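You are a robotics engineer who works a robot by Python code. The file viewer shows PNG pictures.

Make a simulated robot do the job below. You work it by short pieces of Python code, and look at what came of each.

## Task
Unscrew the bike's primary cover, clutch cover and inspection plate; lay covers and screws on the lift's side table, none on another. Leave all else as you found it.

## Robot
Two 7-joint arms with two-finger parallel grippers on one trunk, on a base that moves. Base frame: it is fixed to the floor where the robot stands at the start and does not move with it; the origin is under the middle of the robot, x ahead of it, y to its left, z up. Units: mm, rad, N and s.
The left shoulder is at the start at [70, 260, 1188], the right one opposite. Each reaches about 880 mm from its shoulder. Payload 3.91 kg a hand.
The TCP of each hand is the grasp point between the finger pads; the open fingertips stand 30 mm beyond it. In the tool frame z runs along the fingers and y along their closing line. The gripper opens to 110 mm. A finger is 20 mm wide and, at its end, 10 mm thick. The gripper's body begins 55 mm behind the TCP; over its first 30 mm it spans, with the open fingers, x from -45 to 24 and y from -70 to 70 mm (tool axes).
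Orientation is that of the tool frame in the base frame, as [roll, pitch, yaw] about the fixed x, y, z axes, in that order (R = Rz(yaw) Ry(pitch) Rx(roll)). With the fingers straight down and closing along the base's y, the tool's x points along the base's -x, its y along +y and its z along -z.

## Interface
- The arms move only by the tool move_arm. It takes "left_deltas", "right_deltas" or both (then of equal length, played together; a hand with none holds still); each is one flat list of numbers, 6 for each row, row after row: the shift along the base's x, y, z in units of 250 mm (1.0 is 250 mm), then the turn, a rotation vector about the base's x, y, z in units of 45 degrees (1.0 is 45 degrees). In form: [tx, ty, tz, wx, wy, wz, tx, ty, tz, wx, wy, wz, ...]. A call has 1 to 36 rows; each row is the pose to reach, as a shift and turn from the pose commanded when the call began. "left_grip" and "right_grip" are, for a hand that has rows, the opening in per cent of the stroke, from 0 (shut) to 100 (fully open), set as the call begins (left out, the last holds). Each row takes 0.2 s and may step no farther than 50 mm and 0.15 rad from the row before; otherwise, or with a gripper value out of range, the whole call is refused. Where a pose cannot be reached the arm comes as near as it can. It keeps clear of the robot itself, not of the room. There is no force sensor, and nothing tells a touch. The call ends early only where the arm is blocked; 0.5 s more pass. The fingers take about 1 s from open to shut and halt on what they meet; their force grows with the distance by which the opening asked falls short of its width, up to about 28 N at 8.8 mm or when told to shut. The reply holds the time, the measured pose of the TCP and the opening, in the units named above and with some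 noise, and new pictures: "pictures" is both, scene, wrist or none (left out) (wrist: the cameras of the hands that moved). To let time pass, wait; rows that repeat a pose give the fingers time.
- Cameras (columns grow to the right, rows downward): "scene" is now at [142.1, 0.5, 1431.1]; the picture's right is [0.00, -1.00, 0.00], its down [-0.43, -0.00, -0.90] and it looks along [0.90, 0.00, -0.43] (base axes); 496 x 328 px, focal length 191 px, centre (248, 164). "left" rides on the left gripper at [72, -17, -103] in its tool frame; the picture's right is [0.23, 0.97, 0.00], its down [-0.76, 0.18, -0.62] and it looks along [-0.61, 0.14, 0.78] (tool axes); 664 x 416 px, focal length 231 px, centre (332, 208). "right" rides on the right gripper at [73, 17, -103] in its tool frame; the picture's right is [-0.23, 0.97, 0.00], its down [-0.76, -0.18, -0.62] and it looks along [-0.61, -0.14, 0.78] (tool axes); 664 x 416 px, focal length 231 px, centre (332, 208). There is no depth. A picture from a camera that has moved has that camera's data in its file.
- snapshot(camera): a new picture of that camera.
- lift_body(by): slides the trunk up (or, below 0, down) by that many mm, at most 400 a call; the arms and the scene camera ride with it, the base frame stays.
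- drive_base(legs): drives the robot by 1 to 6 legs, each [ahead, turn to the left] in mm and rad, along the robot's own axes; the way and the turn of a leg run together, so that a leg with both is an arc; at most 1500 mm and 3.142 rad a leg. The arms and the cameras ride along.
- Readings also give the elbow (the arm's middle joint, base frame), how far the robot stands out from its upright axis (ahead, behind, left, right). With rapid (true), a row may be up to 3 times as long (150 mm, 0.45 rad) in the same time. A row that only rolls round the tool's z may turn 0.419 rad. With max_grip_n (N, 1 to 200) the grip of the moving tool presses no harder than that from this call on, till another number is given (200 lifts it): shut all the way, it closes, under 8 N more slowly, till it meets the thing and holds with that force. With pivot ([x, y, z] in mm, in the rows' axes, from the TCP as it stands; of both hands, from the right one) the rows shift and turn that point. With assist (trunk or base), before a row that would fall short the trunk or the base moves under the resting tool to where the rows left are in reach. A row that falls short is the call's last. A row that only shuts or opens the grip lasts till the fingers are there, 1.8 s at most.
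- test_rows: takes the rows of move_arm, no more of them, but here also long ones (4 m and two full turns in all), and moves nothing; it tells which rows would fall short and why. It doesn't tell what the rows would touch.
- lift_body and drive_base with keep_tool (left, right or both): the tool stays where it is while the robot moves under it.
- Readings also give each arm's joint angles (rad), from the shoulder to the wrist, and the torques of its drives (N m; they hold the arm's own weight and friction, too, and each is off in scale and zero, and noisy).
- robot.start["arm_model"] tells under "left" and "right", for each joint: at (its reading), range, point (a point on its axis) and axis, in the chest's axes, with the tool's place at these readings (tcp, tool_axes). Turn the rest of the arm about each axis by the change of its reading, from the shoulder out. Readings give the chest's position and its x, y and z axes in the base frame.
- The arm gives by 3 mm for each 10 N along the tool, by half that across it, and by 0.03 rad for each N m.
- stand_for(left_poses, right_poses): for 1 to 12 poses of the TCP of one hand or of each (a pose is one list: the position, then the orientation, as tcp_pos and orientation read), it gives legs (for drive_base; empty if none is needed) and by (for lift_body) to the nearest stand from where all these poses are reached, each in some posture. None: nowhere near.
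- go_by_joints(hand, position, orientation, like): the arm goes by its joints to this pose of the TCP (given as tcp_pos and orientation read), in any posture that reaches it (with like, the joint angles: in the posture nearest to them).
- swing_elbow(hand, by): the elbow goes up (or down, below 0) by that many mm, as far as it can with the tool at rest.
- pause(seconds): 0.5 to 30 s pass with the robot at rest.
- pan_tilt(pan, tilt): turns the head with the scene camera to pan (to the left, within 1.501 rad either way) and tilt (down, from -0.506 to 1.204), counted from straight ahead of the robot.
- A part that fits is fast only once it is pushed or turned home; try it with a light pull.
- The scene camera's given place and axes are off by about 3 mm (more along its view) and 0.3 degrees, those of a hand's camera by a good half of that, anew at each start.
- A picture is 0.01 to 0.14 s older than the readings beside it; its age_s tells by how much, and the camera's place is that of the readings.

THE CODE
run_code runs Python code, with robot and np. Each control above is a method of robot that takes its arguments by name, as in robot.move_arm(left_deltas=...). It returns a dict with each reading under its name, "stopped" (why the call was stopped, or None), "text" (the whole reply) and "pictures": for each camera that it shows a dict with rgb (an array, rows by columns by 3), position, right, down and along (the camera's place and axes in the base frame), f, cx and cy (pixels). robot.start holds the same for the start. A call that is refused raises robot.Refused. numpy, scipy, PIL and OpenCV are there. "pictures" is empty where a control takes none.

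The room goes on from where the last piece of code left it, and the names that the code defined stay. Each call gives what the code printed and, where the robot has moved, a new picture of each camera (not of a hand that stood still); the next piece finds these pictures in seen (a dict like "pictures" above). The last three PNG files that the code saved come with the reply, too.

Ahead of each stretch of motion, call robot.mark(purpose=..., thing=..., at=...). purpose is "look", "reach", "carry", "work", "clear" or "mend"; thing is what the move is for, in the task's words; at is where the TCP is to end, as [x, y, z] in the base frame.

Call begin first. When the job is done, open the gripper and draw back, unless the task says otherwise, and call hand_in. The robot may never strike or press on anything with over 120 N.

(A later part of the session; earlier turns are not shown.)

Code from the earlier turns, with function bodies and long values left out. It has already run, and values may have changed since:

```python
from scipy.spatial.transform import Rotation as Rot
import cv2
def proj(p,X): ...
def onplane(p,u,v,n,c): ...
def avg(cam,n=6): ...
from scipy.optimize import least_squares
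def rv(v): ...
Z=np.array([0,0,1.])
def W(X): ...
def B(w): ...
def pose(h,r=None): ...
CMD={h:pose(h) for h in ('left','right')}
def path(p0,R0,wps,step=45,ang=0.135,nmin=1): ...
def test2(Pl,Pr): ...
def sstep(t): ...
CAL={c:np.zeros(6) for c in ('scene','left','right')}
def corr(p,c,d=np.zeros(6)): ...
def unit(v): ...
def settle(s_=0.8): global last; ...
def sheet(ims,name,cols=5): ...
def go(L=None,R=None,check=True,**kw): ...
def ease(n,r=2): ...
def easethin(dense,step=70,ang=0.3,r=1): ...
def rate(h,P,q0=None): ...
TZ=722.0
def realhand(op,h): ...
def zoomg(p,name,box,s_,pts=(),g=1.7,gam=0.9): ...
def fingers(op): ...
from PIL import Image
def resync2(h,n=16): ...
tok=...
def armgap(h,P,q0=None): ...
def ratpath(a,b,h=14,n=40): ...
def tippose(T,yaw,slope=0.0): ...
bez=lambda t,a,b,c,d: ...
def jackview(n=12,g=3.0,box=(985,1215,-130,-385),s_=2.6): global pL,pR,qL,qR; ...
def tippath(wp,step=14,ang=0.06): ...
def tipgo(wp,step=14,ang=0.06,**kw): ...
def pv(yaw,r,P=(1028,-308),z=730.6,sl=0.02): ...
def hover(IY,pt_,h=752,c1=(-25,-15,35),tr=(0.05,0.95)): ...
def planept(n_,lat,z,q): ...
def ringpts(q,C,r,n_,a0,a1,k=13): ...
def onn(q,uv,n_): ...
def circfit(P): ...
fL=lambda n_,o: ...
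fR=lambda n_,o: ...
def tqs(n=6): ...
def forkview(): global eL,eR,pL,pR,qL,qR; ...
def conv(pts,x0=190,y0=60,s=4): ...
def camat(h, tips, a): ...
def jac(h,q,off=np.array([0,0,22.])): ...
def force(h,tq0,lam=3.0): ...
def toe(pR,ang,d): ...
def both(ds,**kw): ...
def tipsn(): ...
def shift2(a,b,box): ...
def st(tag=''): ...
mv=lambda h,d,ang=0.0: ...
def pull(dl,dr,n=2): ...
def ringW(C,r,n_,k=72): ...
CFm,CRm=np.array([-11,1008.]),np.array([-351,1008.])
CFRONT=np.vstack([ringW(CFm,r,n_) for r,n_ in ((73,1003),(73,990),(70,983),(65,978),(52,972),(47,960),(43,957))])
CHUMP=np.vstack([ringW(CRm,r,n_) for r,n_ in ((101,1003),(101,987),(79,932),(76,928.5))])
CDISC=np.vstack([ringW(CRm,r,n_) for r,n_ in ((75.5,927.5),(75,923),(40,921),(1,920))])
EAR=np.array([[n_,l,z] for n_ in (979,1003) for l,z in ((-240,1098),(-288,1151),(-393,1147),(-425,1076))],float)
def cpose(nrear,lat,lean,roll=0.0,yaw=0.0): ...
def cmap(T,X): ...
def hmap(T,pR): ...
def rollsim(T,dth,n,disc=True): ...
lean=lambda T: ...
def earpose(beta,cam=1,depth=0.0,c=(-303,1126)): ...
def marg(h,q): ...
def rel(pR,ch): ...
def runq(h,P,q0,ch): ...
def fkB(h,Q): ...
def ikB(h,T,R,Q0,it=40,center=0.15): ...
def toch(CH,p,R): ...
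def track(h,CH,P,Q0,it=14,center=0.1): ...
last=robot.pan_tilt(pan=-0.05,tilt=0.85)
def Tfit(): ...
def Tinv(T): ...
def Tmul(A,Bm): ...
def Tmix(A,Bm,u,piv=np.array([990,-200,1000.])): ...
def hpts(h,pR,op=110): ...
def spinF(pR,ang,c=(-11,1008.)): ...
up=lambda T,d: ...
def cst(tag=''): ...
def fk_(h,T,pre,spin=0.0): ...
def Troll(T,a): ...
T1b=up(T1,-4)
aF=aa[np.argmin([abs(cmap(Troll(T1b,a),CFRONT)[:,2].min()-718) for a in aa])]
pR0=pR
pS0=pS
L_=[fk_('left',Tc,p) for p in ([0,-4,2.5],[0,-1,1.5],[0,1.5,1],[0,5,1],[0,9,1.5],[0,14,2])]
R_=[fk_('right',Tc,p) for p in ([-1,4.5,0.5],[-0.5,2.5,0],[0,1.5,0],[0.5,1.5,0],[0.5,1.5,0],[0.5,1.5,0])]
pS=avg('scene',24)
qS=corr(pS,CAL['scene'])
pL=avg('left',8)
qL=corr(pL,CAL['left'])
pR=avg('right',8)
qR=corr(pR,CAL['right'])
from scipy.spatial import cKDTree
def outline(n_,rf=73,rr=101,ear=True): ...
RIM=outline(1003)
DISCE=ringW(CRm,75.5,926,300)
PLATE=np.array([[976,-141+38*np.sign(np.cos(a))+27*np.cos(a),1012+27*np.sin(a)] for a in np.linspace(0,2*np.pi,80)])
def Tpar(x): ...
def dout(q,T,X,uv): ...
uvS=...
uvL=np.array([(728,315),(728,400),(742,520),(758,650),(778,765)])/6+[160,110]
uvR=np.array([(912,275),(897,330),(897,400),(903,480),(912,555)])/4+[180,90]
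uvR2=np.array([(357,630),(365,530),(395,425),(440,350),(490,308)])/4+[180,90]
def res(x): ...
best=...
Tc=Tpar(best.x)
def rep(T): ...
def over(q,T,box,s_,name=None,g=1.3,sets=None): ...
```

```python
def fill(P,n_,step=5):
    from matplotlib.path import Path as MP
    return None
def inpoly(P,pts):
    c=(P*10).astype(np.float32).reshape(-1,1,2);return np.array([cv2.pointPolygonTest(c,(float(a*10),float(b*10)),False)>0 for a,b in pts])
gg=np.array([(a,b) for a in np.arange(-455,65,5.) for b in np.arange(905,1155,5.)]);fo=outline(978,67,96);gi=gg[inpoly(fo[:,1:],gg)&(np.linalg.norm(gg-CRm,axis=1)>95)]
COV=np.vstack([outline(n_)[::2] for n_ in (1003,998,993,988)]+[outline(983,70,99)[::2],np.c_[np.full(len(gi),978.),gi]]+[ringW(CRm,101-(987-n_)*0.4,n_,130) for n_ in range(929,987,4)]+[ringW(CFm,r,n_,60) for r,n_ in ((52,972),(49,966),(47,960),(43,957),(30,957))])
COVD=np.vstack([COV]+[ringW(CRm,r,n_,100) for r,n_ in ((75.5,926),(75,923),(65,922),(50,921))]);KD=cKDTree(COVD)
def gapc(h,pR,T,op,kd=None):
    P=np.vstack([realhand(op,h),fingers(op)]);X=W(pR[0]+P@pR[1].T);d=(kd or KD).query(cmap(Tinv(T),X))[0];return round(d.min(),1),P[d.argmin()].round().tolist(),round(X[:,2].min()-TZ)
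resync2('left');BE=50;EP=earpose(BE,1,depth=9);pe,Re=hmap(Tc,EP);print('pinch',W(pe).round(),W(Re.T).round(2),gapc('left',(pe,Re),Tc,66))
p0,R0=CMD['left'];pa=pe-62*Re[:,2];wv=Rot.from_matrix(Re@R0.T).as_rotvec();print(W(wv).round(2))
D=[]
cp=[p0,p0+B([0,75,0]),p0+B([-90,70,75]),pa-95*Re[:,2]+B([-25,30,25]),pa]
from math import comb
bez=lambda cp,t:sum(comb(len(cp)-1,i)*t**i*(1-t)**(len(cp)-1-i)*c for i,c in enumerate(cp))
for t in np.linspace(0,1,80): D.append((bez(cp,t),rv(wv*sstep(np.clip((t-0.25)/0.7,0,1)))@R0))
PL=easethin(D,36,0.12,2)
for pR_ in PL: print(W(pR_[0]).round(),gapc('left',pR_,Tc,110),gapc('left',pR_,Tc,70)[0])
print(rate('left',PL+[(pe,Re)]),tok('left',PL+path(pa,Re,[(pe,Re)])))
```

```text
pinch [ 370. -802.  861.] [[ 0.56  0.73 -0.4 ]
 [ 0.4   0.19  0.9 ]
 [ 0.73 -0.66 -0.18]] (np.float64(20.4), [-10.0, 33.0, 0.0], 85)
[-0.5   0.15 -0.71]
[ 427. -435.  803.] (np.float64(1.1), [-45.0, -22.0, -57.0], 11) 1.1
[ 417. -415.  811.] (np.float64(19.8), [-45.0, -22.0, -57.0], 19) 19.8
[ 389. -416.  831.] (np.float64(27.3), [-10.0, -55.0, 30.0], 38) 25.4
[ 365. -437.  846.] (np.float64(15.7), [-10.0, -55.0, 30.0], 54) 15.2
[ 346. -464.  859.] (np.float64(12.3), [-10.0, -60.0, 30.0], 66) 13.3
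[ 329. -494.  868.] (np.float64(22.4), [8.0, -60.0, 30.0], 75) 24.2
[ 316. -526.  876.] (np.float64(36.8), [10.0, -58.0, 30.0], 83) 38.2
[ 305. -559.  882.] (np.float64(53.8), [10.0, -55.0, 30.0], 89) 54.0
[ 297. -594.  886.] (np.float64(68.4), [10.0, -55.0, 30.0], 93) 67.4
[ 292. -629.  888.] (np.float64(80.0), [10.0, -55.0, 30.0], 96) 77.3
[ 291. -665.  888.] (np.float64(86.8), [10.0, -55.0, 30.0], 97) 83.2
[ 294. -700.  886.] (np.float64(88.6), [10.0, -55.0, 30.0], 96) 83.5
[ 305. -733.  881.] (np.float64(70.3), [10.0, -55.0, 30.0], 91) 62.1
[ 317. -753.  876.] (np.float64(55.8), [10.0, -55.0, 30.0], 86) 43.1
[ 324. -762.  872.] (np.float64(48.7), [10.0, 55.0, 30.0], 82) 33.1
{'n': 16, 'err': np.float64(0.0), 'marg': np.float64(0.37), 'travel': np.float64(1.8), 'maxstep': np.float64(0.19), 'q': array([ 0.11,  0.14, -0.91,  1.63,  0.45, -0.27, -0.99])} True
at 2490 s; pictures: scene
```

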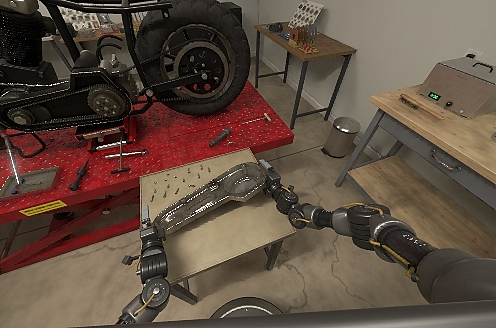

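```python
cp=[p0,p0+B([-22,75,3]),p0+B([-115,75,85]),pa-95*Re[:,2]+B([-20,30,30]),pa];D=[(bez(cp,t),rv(wv*sstep(np.clip((t-0.25)/0.7,0,1)))@R0) for t in np.linspace(0,1,80)]
PL=easethin(D,36,0.12,3);print([gapc('left',pR_,Tc,90)[0] for pR_ in PL])
robot.mark(purpose='reach',thing='primary cover (its ear)',at=[float(x) for x in pe])
go(L=PL,lg=62);settle(0.5)
pS=avg('scene',16);qS=corr(pS,CAL['scene']);pL=avg('left',8);qL=corr(pL,CAL['left']);pR=avg('right',8);qR=corr(pR,CAL['right'])
over(qS,Tc,(135,145,295,245),8,'a.png');over(qR,Tc,(180,90,520,290),3,'b.png',1.7);over(qL,Tc,(0,0,664,330),2,'c.png',sets=((RIM,(0,255,0)),(DISCE,(255,0,255)),(outline(979,66,95),(0,200,255))))
```

```text
[np.float64(1.8), np.float64(14.0), np.float64(29.4), np.float64(31.3), np.float64(26.9), np.float64(27.2), np.float64(36.4), np.float64(47.2), np.float64(61.4), np.float64(72.8), np.float64(81.2), np.float64(86.5), np.float64(87.3), np.float64(75.9), np.float64(57.3), np.float64(46.3), np.float64(40.4)]
t=2493.4 stopped=None
 left W=[ 325.8 -763.1  871.6] err=[ 1.4 -1.6 -0.6] rot=[-0.006  0.003  0.01 ] grip=68.3 q=[-0.01  0.22 -0.94  1.81  0.52 -0.29 -1.06]
 right W=[ 484.3 -945.4  805.8] err=[ 3.7 -0.2 -2.6] rot=[-0.005 -0.015  0.007] grip=109.9 q=[ 0.76  0.28 -1.74  0.94  0.69 -0.2  -0.18]
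at 2494 s; pictures: scene, left, a.png, b.png, c.png
```

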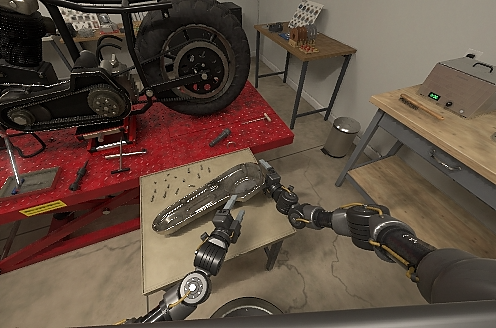

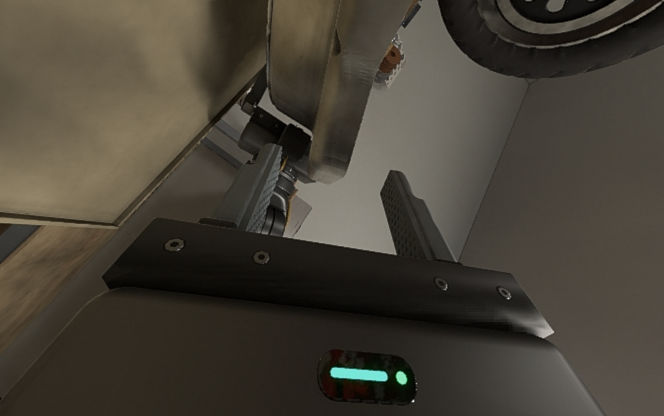

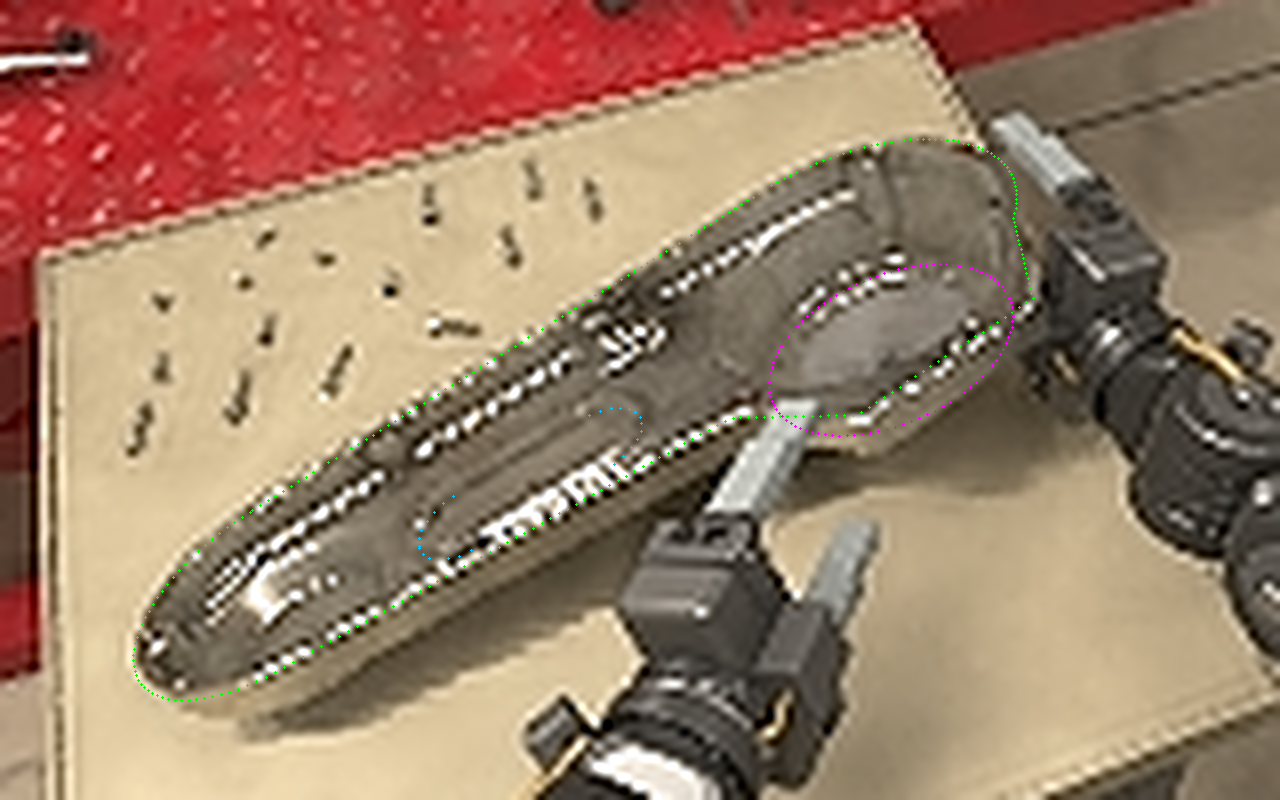

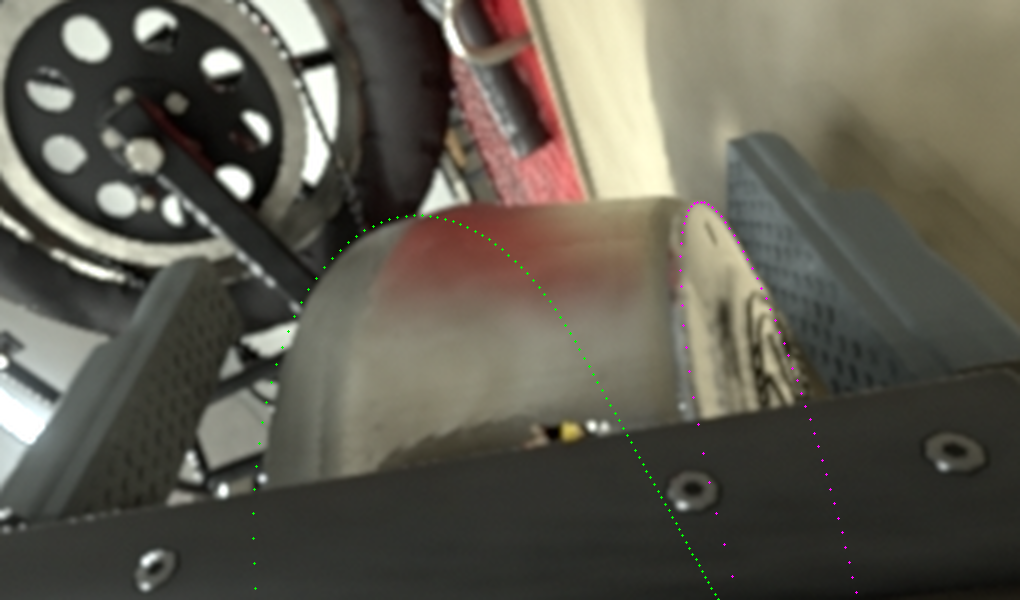

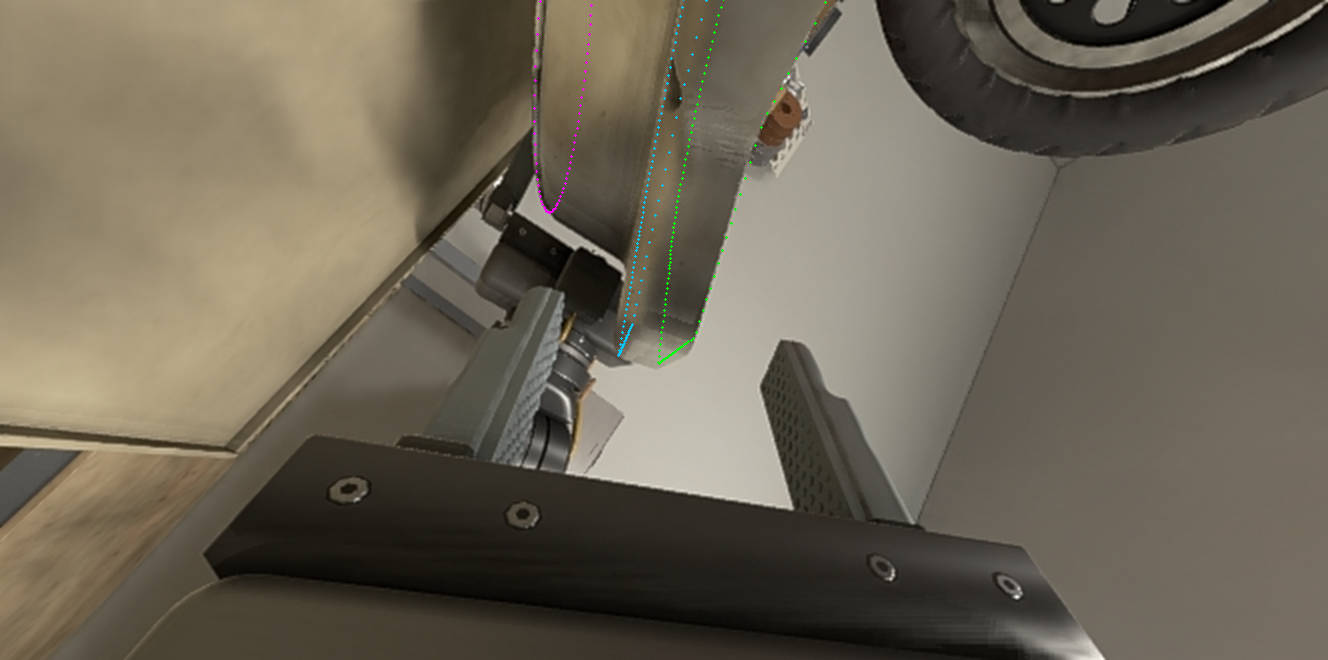

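```python
pe2=pe+1.5*Re[:,1]
robot.mark(purpose='reach',thing='primary cover (its ear)',at=[float(x) for x in pe2])
go(L=[(pa+(pe2-pa)*u,Re) for u in (0.15,0.45,0.78,0.95,1)],quiet=True)
go(L=[(pe2,Re)],lg=0,max_grip_n=200);settle(0.5)
print(last['left_gripper_width'],last['left_joint torques'])
pS=avg('scene',12);qS=corr(pS,CAL['scene']);pL=avg('left',8);qL=corr(pL,CAL['left']);pR=avg('right',8);qR=corr(pR,CAL['right'])
over(qS,Tc,(135,145,295,245),8,'a.png');over(qR,Tc,(180,90,520,290),3,'b.png',1.7);over(qL,Tc,(130,0,530,290),3,'c.png',sets=((RIM,(0,255,0)),(DISCE,(255,0,255)),(outline(979,66,95),(0,200,255))))
```

```text
t=2497.2 stopped=None
 left W=[ 370.2 -802.6  860.8] err=[ 0.  -0.5 -1.4] rot=[0.002 0.008 0.006] grip=29.0 q=[ 0.12  0.14 -0.91  1.62  0.46 -0.28 -0.99]
 right W=[ 484.5 -943.7  806.5] err=[ 3.9  1.5 -1.9] rot=[-0.002 -0.005  0.   ] grip=109.9 q=[ 0.76  0.28 -1.74  0.95  0.67 -0.22 -0.18]
29.0 [11.12, -4.15, 3.61, 10.04, 0.92, 1.98, -0.01]
at 2498 s; pictures: scene, left, a.png, b.png, c.png
```

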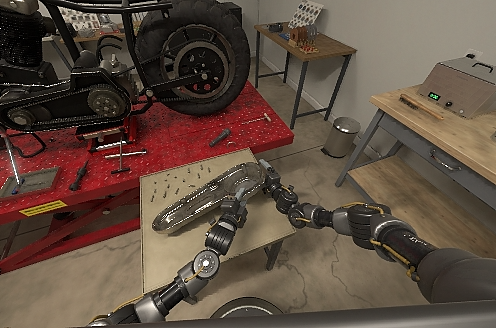

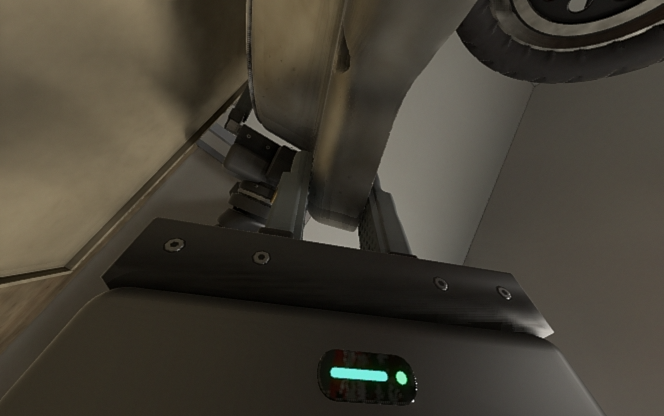

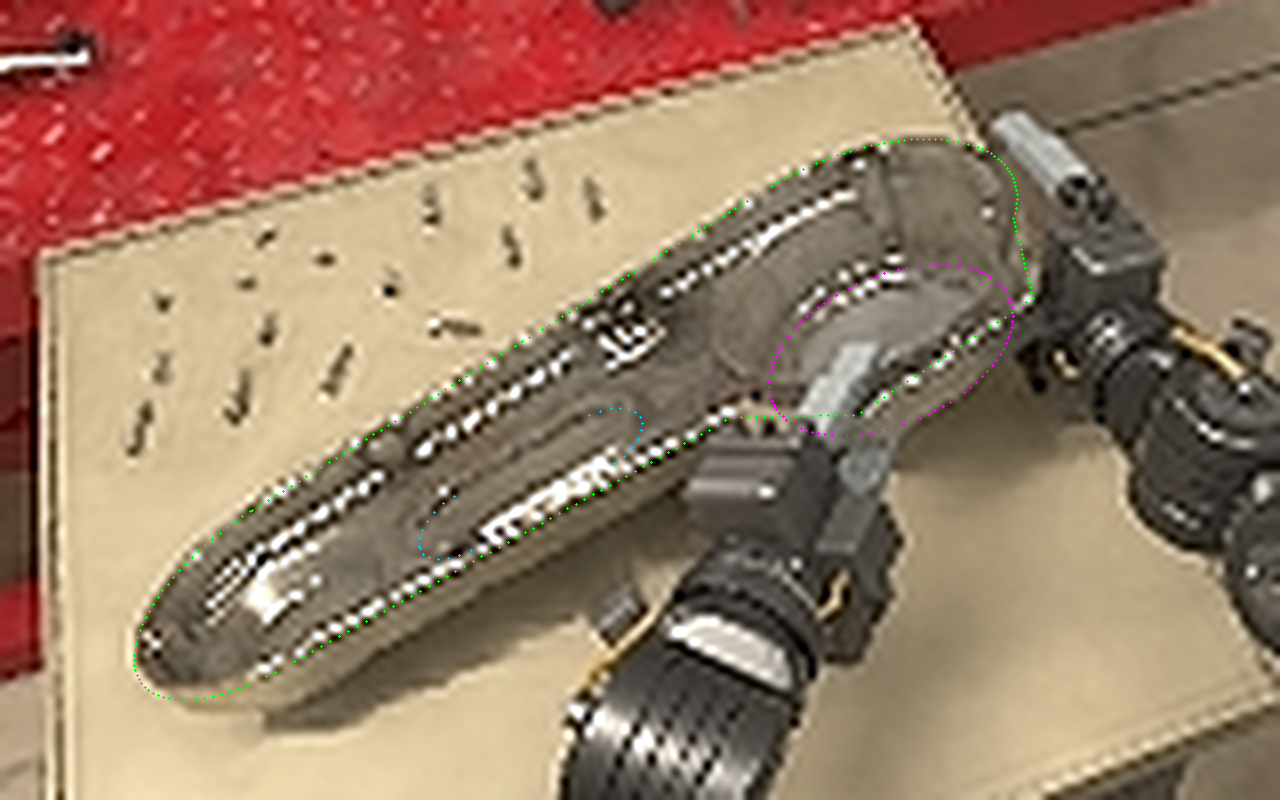

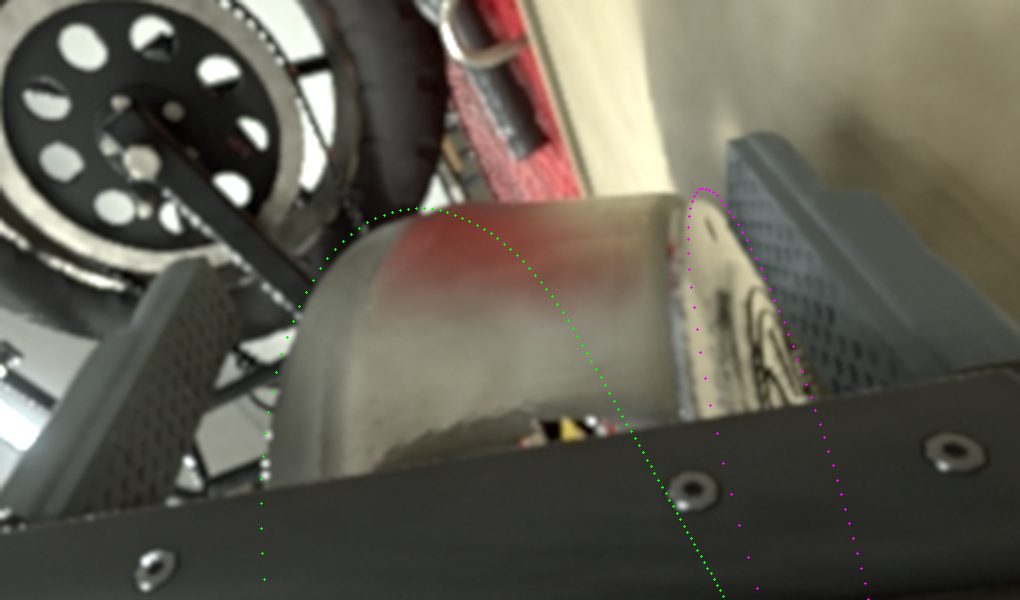

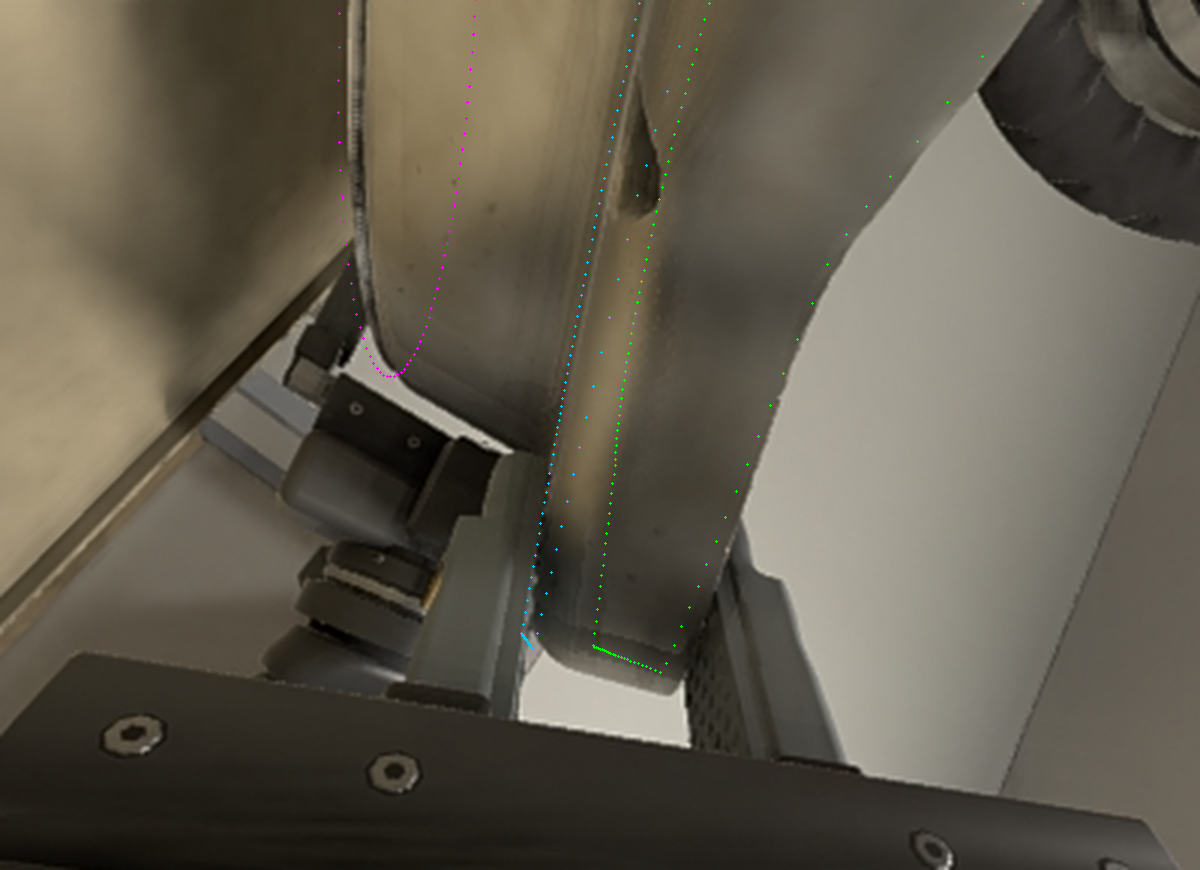

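```python
CDISC=np.vstack([ringW(CRm,r,n_) for r,n_ in ((75.5,929),(75.5,926),(40,922),(1,920.5))])
def Tgnd(n_,l_,yaw,short,RP=None,zt=721.0):
    RP=CDISC if RP is None else RP;x=np.array([n_,l_,800,yaw,np.pi/2-short,-0.1])
    for i in range(5):
        T=Tpar(x);x[5]-=(cmap(T,CFRONT)[:,2].min()-cmap(T,RP)[:,2].min())/330
    T=Tpar(x);c=cmap(T,np.array([927,-351,1008.]));return T[0]+[n_-c[0],l_-c[1],zt-cmap(T,RP)[:,2].min()],T[1]
c0=cmap(Tc,np.array([927,-351,1008.]));x0=np.array([c0[0],c0[1],best.x[3],np.pi/2-best.x[4]+0.008]);Tg=Tgnd(*x0);rep(Tg)
GL=hmap(Tinv(Tg),CMD['left']);print(W(GL[0]).round(1),W(EP[0]).round(1),Rot.from_matrix(GL[1]@EP[1].T).as_rotvec().round(3))
xp=np.array([328,-858,-0.06,0.20]);Tp=Tgnd(*xp);rep(Tp)
DL=[hmap(Tgnd(*(x0+(xp-x0)*u)),GL) for u in ease(10,2)]
def pushpose(T,tip,tz,ty=0.0,spin=0.0):
    """fingers along the cover's -normal; tz leans the hand toward the ear side, ty toward the front"""
    z=unit(B([-1,-ty,-tz]));x=unit(Z-z*(z@Z));R=np.stack([x,np.cross(z,x),z],1)@rv(Z*spin);return hmap(T,(B(tip)-30*R[:,2],R))
PP=pushpose(Tp,[929,-330,1055],0.12,-0.05);print(W(PP[0]).round(),W(PP[1].T).round(2),gapc('right',PP,Tp,0,cKDTree(COV)))
print('hands',cKDTree(hpts('left',DL[-1],29)).query(hpts('right',PP,0))[0].min())
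resync2('right');p0,R0=CMD['right'];ph=PP[0]-135*PP[1][:,2];wv=Rot.from_matrix(PP[1]@R0.T).as_rotvec();print(W(wv).round(2),W(ph).round())
cp=[p0,p0+B([5,-110,0]),p0+B([-10,-130,110]),ph+B([40,-110,50]),ph]
D=[(bez(cp,t),rv(wv*sstep(np.clip((t-0.18)/0.8,0,1)))@R0) for t in np.linspace(0,1,90)];PR=easethin(D,36,0.13,3)
print(len(PR),[gapc('right',pR_,Tg,110)[0] for pR_ in PR[:10]],[gapc('right',pR_,Tg,110)[2] for pR_ in PR[:10]]);print(rate('right',PR+[PP]),rate('left',DL))
n1=5;PLs=[CMD['left']]*n1+DL;PLs+=[PLs[-1]]*(len(PR)-len(PLs));Ts=[Tg]*n1+[Tgnd(*(x0+(xp-x0)*u)) for u in ease(10,2)];Ts+=[Ts[-1]]*(len(PR)-len(Ts))
print([gapc('right',a,T,110)[0] for a,T in zip(PR,Ts)]);print([round(cKDTree(hpts('left',a,29)).query(hpts('right',b,60))[0].min()) for a,b in zip(PLs,PR)])
print(test2(PLs+[PLs[-1]]*4,PR+path(ph,PP[1],[PP],step=35))[:600])
```

```text
lean 63.3 {'ear': [386.0, -815.0, 857.0], 'disc': [474.0, -860.0, 752.0], 'plate': [449.0, -646.0, 775.0], 'dome': [419.0, -523.0, 740.0]} lows [ 536. -831.  721.] [ 453.6 -506.8  721. ]
[ 990.9 -287.6 1140.2] [ 990.  -286.9 1139.5] [ 0.004 -0.007 -0.005]
lean 76.9 {'ear': [228.0, -795.0, 818.0], 'disc': [327.0, -858.0, 735.0], 'plate': [347.0, -645.0, 764.0], 'dome': [354.0, -518.0, 731.0]} lows [ 393.9 -825.9  721. ] [ 392.1 -499.5  721. ]
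[ 286. -832.  778.] [[-0.99  0.07  0.08]
 [ 0.07  1.   -0.06]
 [-0.08 -0.06 -0.99]] (np.float64(13.0), [10.0, 10.0, 30.0], 25)
hands 23.574964171067972
[ 0.86  1.19 -1.37] [ 298. -824.  912.]
22 [np.float64(1.8), np.float64(11.6), np.float64(34.0), np.float64(53.5), np.float64(55.7), np.float64(55.9), np.float64(52.7), np.float64(47.9), np.float64(42.5), np.float64(34.0)] [15, 17, 26, 47, 62, 73, 84, 93, 102, 111]
{'n': 23, 'err': np.float64(31.6), 'marg': np.float64(0.0), 'travel': np.float64(4.7), 'maxstep': np.float64(0.42), 'q': array([ 0.27, -0.12, -0.53,  1.47, -0.  , -1.86,  0.3 ])} {'n': 10, 'err': np.float64(0.0), 'marg': np.float64(0.55), 'travel': np.float64(0.6), 'maxstep': np.float64(0.05), 'q': array([-0.08,  0.26, -1.12,  1.64,  0.51,  0.12, -1.22])}
[np.float64(1.8), np.float64(11.6), np.float64(34.0), np.float64(53.5), np.float64(55.7), np.float64(54.1), np.float64(46.0), np.float64(32.9), np.float64(21.4), np.float64(15.8), np.float64(18.1), np.float64(24.3), np.float64(39.6), np.float64(55.3), np.float64(69.3), np.float64(83.4), np.float64(92.2), np.float64(81.1), np.float64(71.4), np.float64(64.1), np.float64(60.0), np.float64(58.7)]
[84, 100, 122, 141, 143, 142, 136, 130, 127, 131, 143, 154, 161, 164, 165, 161, 142, 118, 90, 72, 62, 58]
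every row is in reach
at 2498 s; pictures: scene
```

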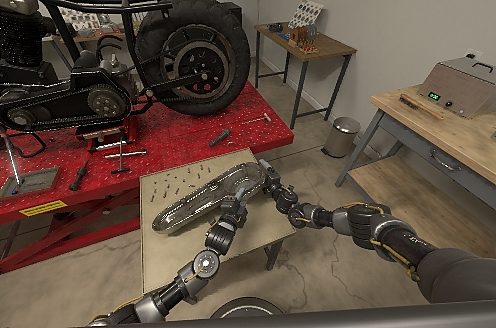

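```python
cp=[p0,p0+B([5,-115,0]),p0+B([-10,-160,135]),ph+B([30,-120,60]),ph]
D=[(bez(cp,t),rv(wv*sstep(np.clip((t-0.18)/0.8,0,1)))@R0) for t in np.linspace(0,1,90)];PR=easethin(D,42,0.14,3)
n1=4;us=list(ease(11,2));us=[0]*n1+us+[1]*(len(PR)-n1-len(us));Ts=[Tgnd(*(x0+(xp-x0)*u)) for u in us];PLs=[hmap(T,GL) for T in Ts]
print(len(PR),[float(gapc('right',a,T,110)[0]) for a,T in zip(PR,Ts)]);print([round(cKDTree(hpts('left',a,29)).query(hpts('right',b,110))[0].min()) for a,b in zip(PLs,PR)])
robot.mark(purpose='reach',thing='clutch cover (from inside the primary cover)',at=[float(x) for x in PP[0]])
go(L=PLs,R=PR);settle(0.5);print(last['left_joint torques'],last['right_elbow'])
def look3(k=10):
    global pS,qS,pL,qL,pR,qR
    pS=avg('scene',k);qS=corr(pS,CAL['scene']);pL=avg('left',6);qL=corr(pL,CAL['left']);pR=avg('right',6);qR=corr(pR,CAL['right'])
look3();over(qS,Tp,(135,160,295,260),8,'a.png');over(qR,Tp,(0,0,664,330),2,'b.png',1.4);over(qL,Tp,(0,0,560,290),2.3,'c.png',sets=((RIM,(0,255,0)),(DISCE,(255,0,255)),(outline(979,66,95),(0,200,255))))
```

```text
21 [1.5, 15.1, 39.8, 62.9, 67.3, 62.4, 53.0, 43.7, 35.7, 34.4, 36.2, 40.3, 52.3, 66.7, 79.8, 91.9, 90.7, 75.8, 66.0, 60.4, 58.7]
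[85, 103, 129, 152, 158, 157, 152, 147, 147, 149, 152, 155, 161, 162, 153, 134, 111, 86, 71, 64, 63]
t=2503.6 stopped=None
 left W=[ 217.3 -777.5  818.1] err=[ 1.7  0.7 -2.3] rot=[0.008 0.004 0.003] grip=29.0 q=[-0.07  0.26 -1.14  1.62  0.52  0.11 -1.21]
 right W=[ 300.1 -825.5  911.8] err=[ 2.5 -1.5 -0.3] rot=[ 0.004 -0.004 -0.009] grip=109.9 q=[ 1.55  0.01 -1.98  1.6  -1.24  0.03  2.92]
[4.51, -5.86, 0.47, 11.81, 0.0, 3.11, 0.26] [406.4, -945.5, 1270.6]
at 2504 s; pictures: scene, right, left, a.png, b.png, c.png
```

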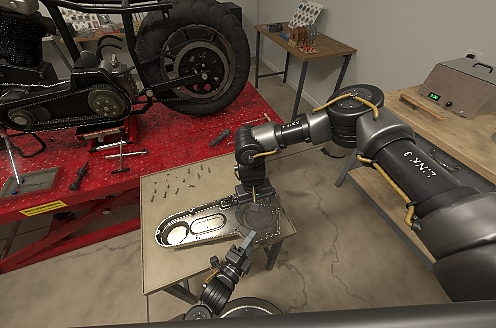

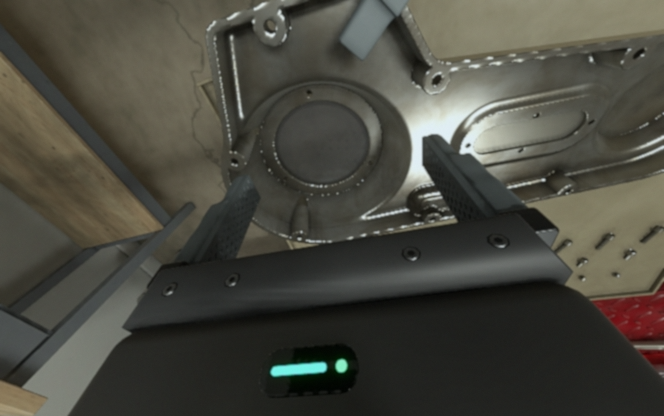

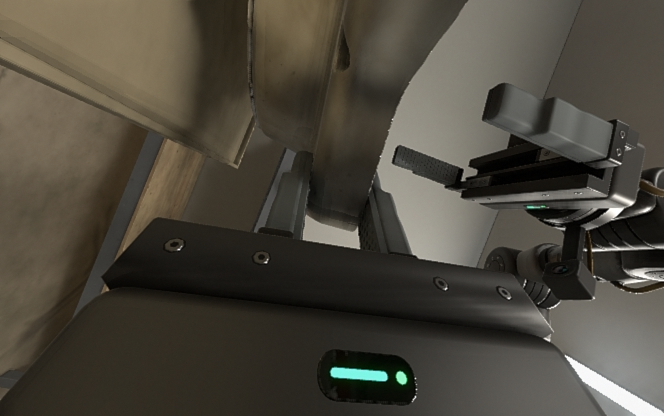

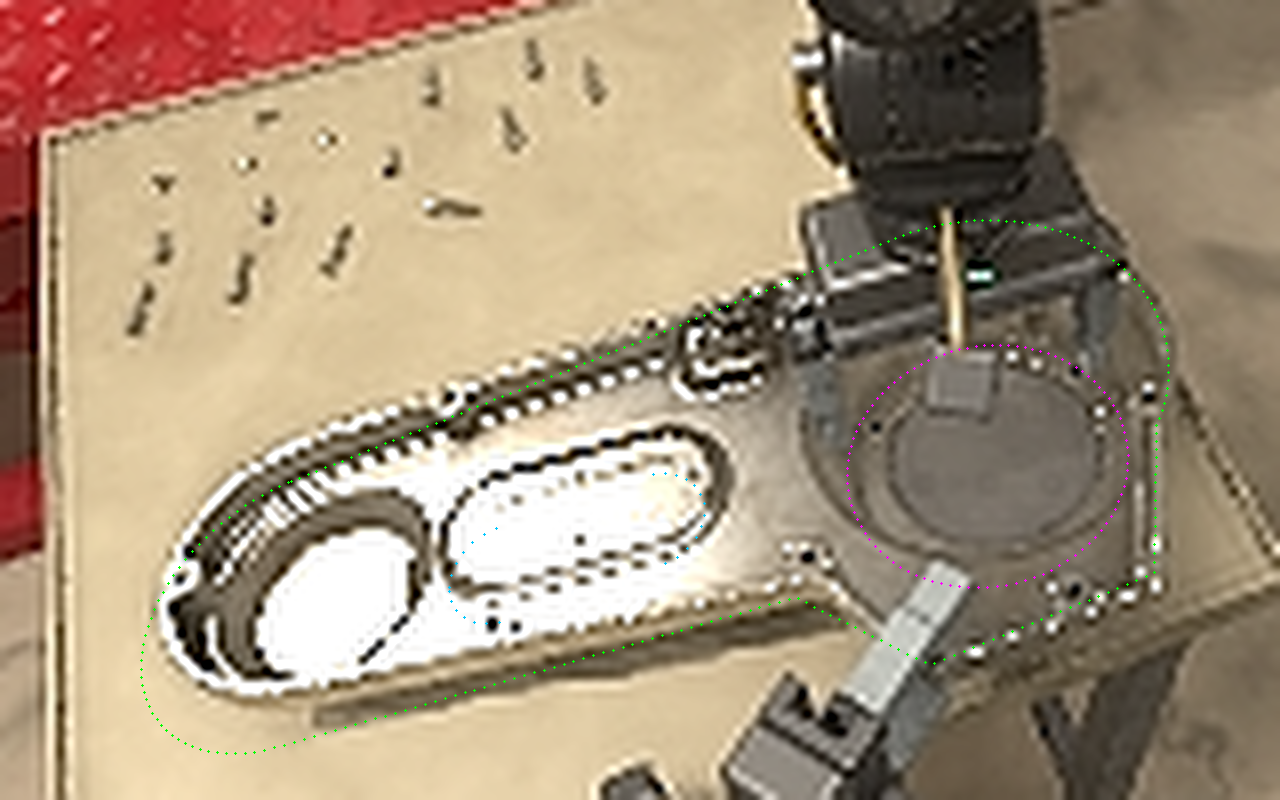

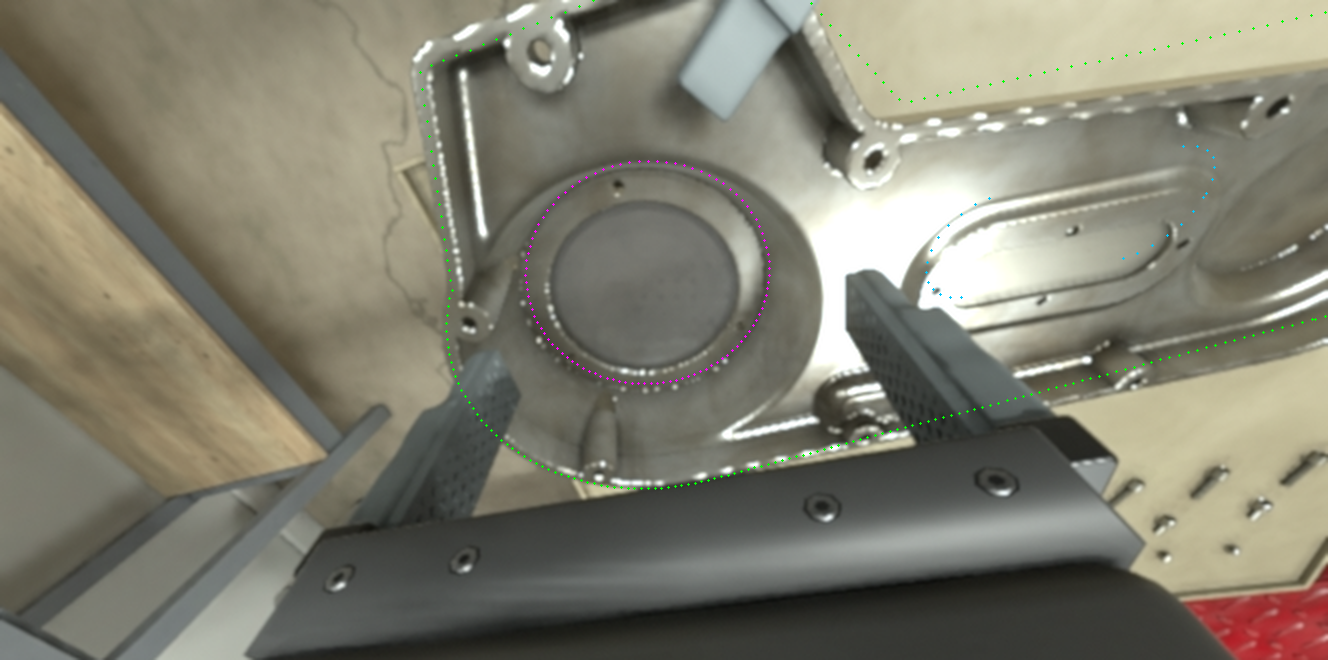

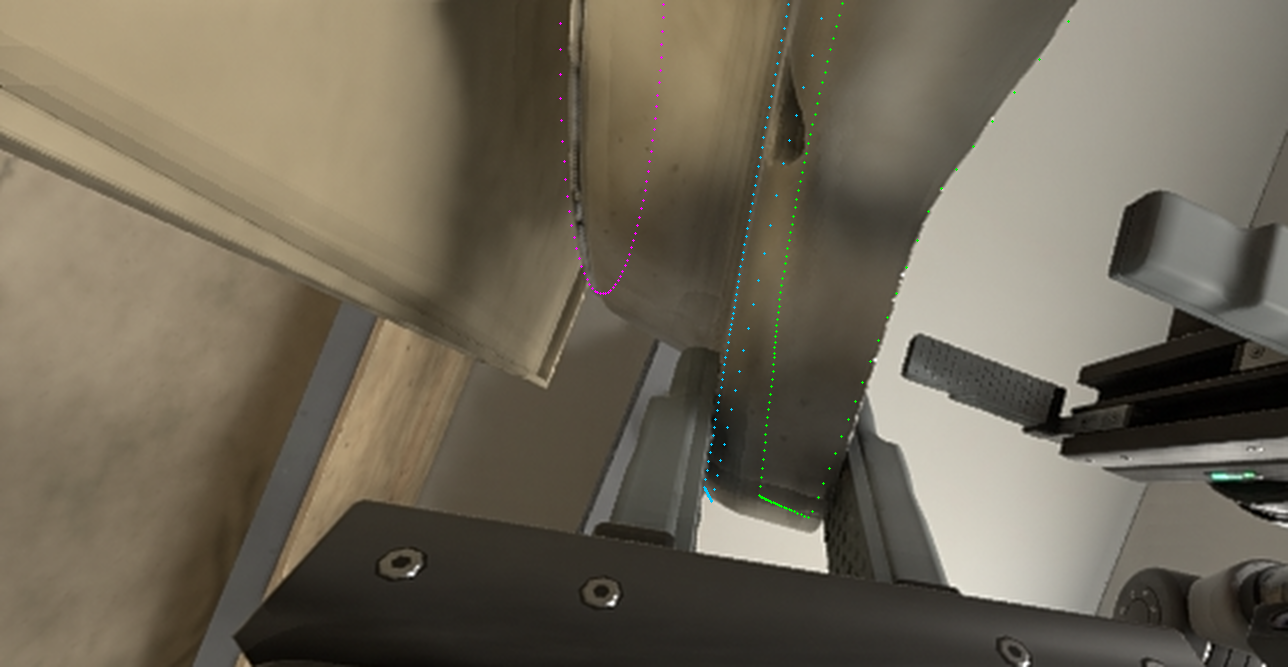

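```python
def xof(T):
    c=cmap(T,np.array([1003,-351,1008.]));f=lambda x:np.r_[(Tpar(np.r_[c,x])[1]-T[1]).ravel()];return np.r_[c,least_squares(f,[0,1.3,-0.1]).x]
uvS=np.array([(160,610),(190,545),(260,470),(375,412),(560,348),(760,290),(1165,340),(1160,500),(1040,632),(700,622),(500,668),(330,700),(230,700)])/8+[135,160]
uvR=np.array([(416,100),(425,170),(440,280),(450,370),(490,430),(560,478),(650,490),(760,468),(1200,372),(1300,347),(950,117),(1100,95),(1300,68),(830,30),(470,22)])/2
def res(x):
    T=Tpar(x);g=cmap(T,np.array([990.9,-287.6,1140.2]))-W(pose('left')[0])
    return np.r_[dout(qS,T,RIM,uvS),dout(qR,T,RIM,uvR)*0.5,(cmap(T,CDISC)[:,2].min()-721.5)*0.5,(cmap(T,CFRONT)[:,2].min()-721.5)*0.5,g*[0.05,0.05,0.4]]
best=least_squares(res,xof(Tp)+[0,0,0,-0.09,0,0],x_scale=[1,1,1,.003,.005,.003],loss='soft_l1');print(best.x.round(3),best.fun.round(1));Tc=Tpar(best.x);rep(Tc)
def oncov(q,T,u,v,n_):
    nn=B(T[1][:,0]);X=onplane(q,u,v,nn,nn@B(cmap(T,np.array([n_,0,0.]))));return cmap(Tinv(T),W(X))
print('opening',[oncov(qR,Tc,u/2,v/2,932)[1:].round().tolist() for u,v in ((645,205),(738,285),(645,368),(553,290))])
print('plate opening',[oncov(qR,Tc,u/2,v/2,978)[1:].round().tolist() for u,v in ((945,283),(1172,235),(1060,240),(1055,292))])
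print('left pinch in cover',[np.round(v,2) for v in (W(hmap(Tinv(Tc),pose('left'))[0]),W(hmap(Tinv(Tc),pose('left'))[1].T))])
over(qR,Tc,(180,0,664,270),2.8,'a.png',1.2);zoomg(pR,'b.png',(430,70,630,190),6,g=0.9,gam=1.6);zoomg(pR,'c.png',(240,60,420,220),6,g=1.6)
```

```text
[ 339.189 -857.632  813.659   -0.133    1.388   -0.115] [ 0.1  0.8  0.5  0.7  1.   0.2  2.   0.4  0.4  1.5  1.9  1.3  0.1  1.7  1.   1.6  2.6  1.7  0.6  0.8  0.5  0.2  0.6  1.6  0.9  0.6  0.1  0.8  0.4 -0.5 -0.   0.1  0.1]
lean 77.6 {'ear': [228.0, -794.0, 817.0], 'disc': [324.0, -865.0, 736.0], 'plate': [358.0, -653.0, 764.0], 'dome': [375.0, -527.0, 730.0]} lows [ 392.7 -837.1  722.3] [ 414.1 -511.4  720.4]
opening [[-337.0, 1060.0], [-290.0, 1002.0], [-359.0, 951.0], [-401.0, 1022.0]]
plate opening [[-189.0, 1008.0], [-78.0, 1011.0], [-136.0, 1020.0], [-126.0, 989.0]]
left pinch in cover [array([ 990.59, -288.72, 1139.34]), array([[-0.  ,  0.7 , -0.71],
       [ 1.  , -0.  , -0.01],
       [-0.01, -0.71, -0.7 ]])]
at 2504 s; pictures: a.png, b.png, c.png
```

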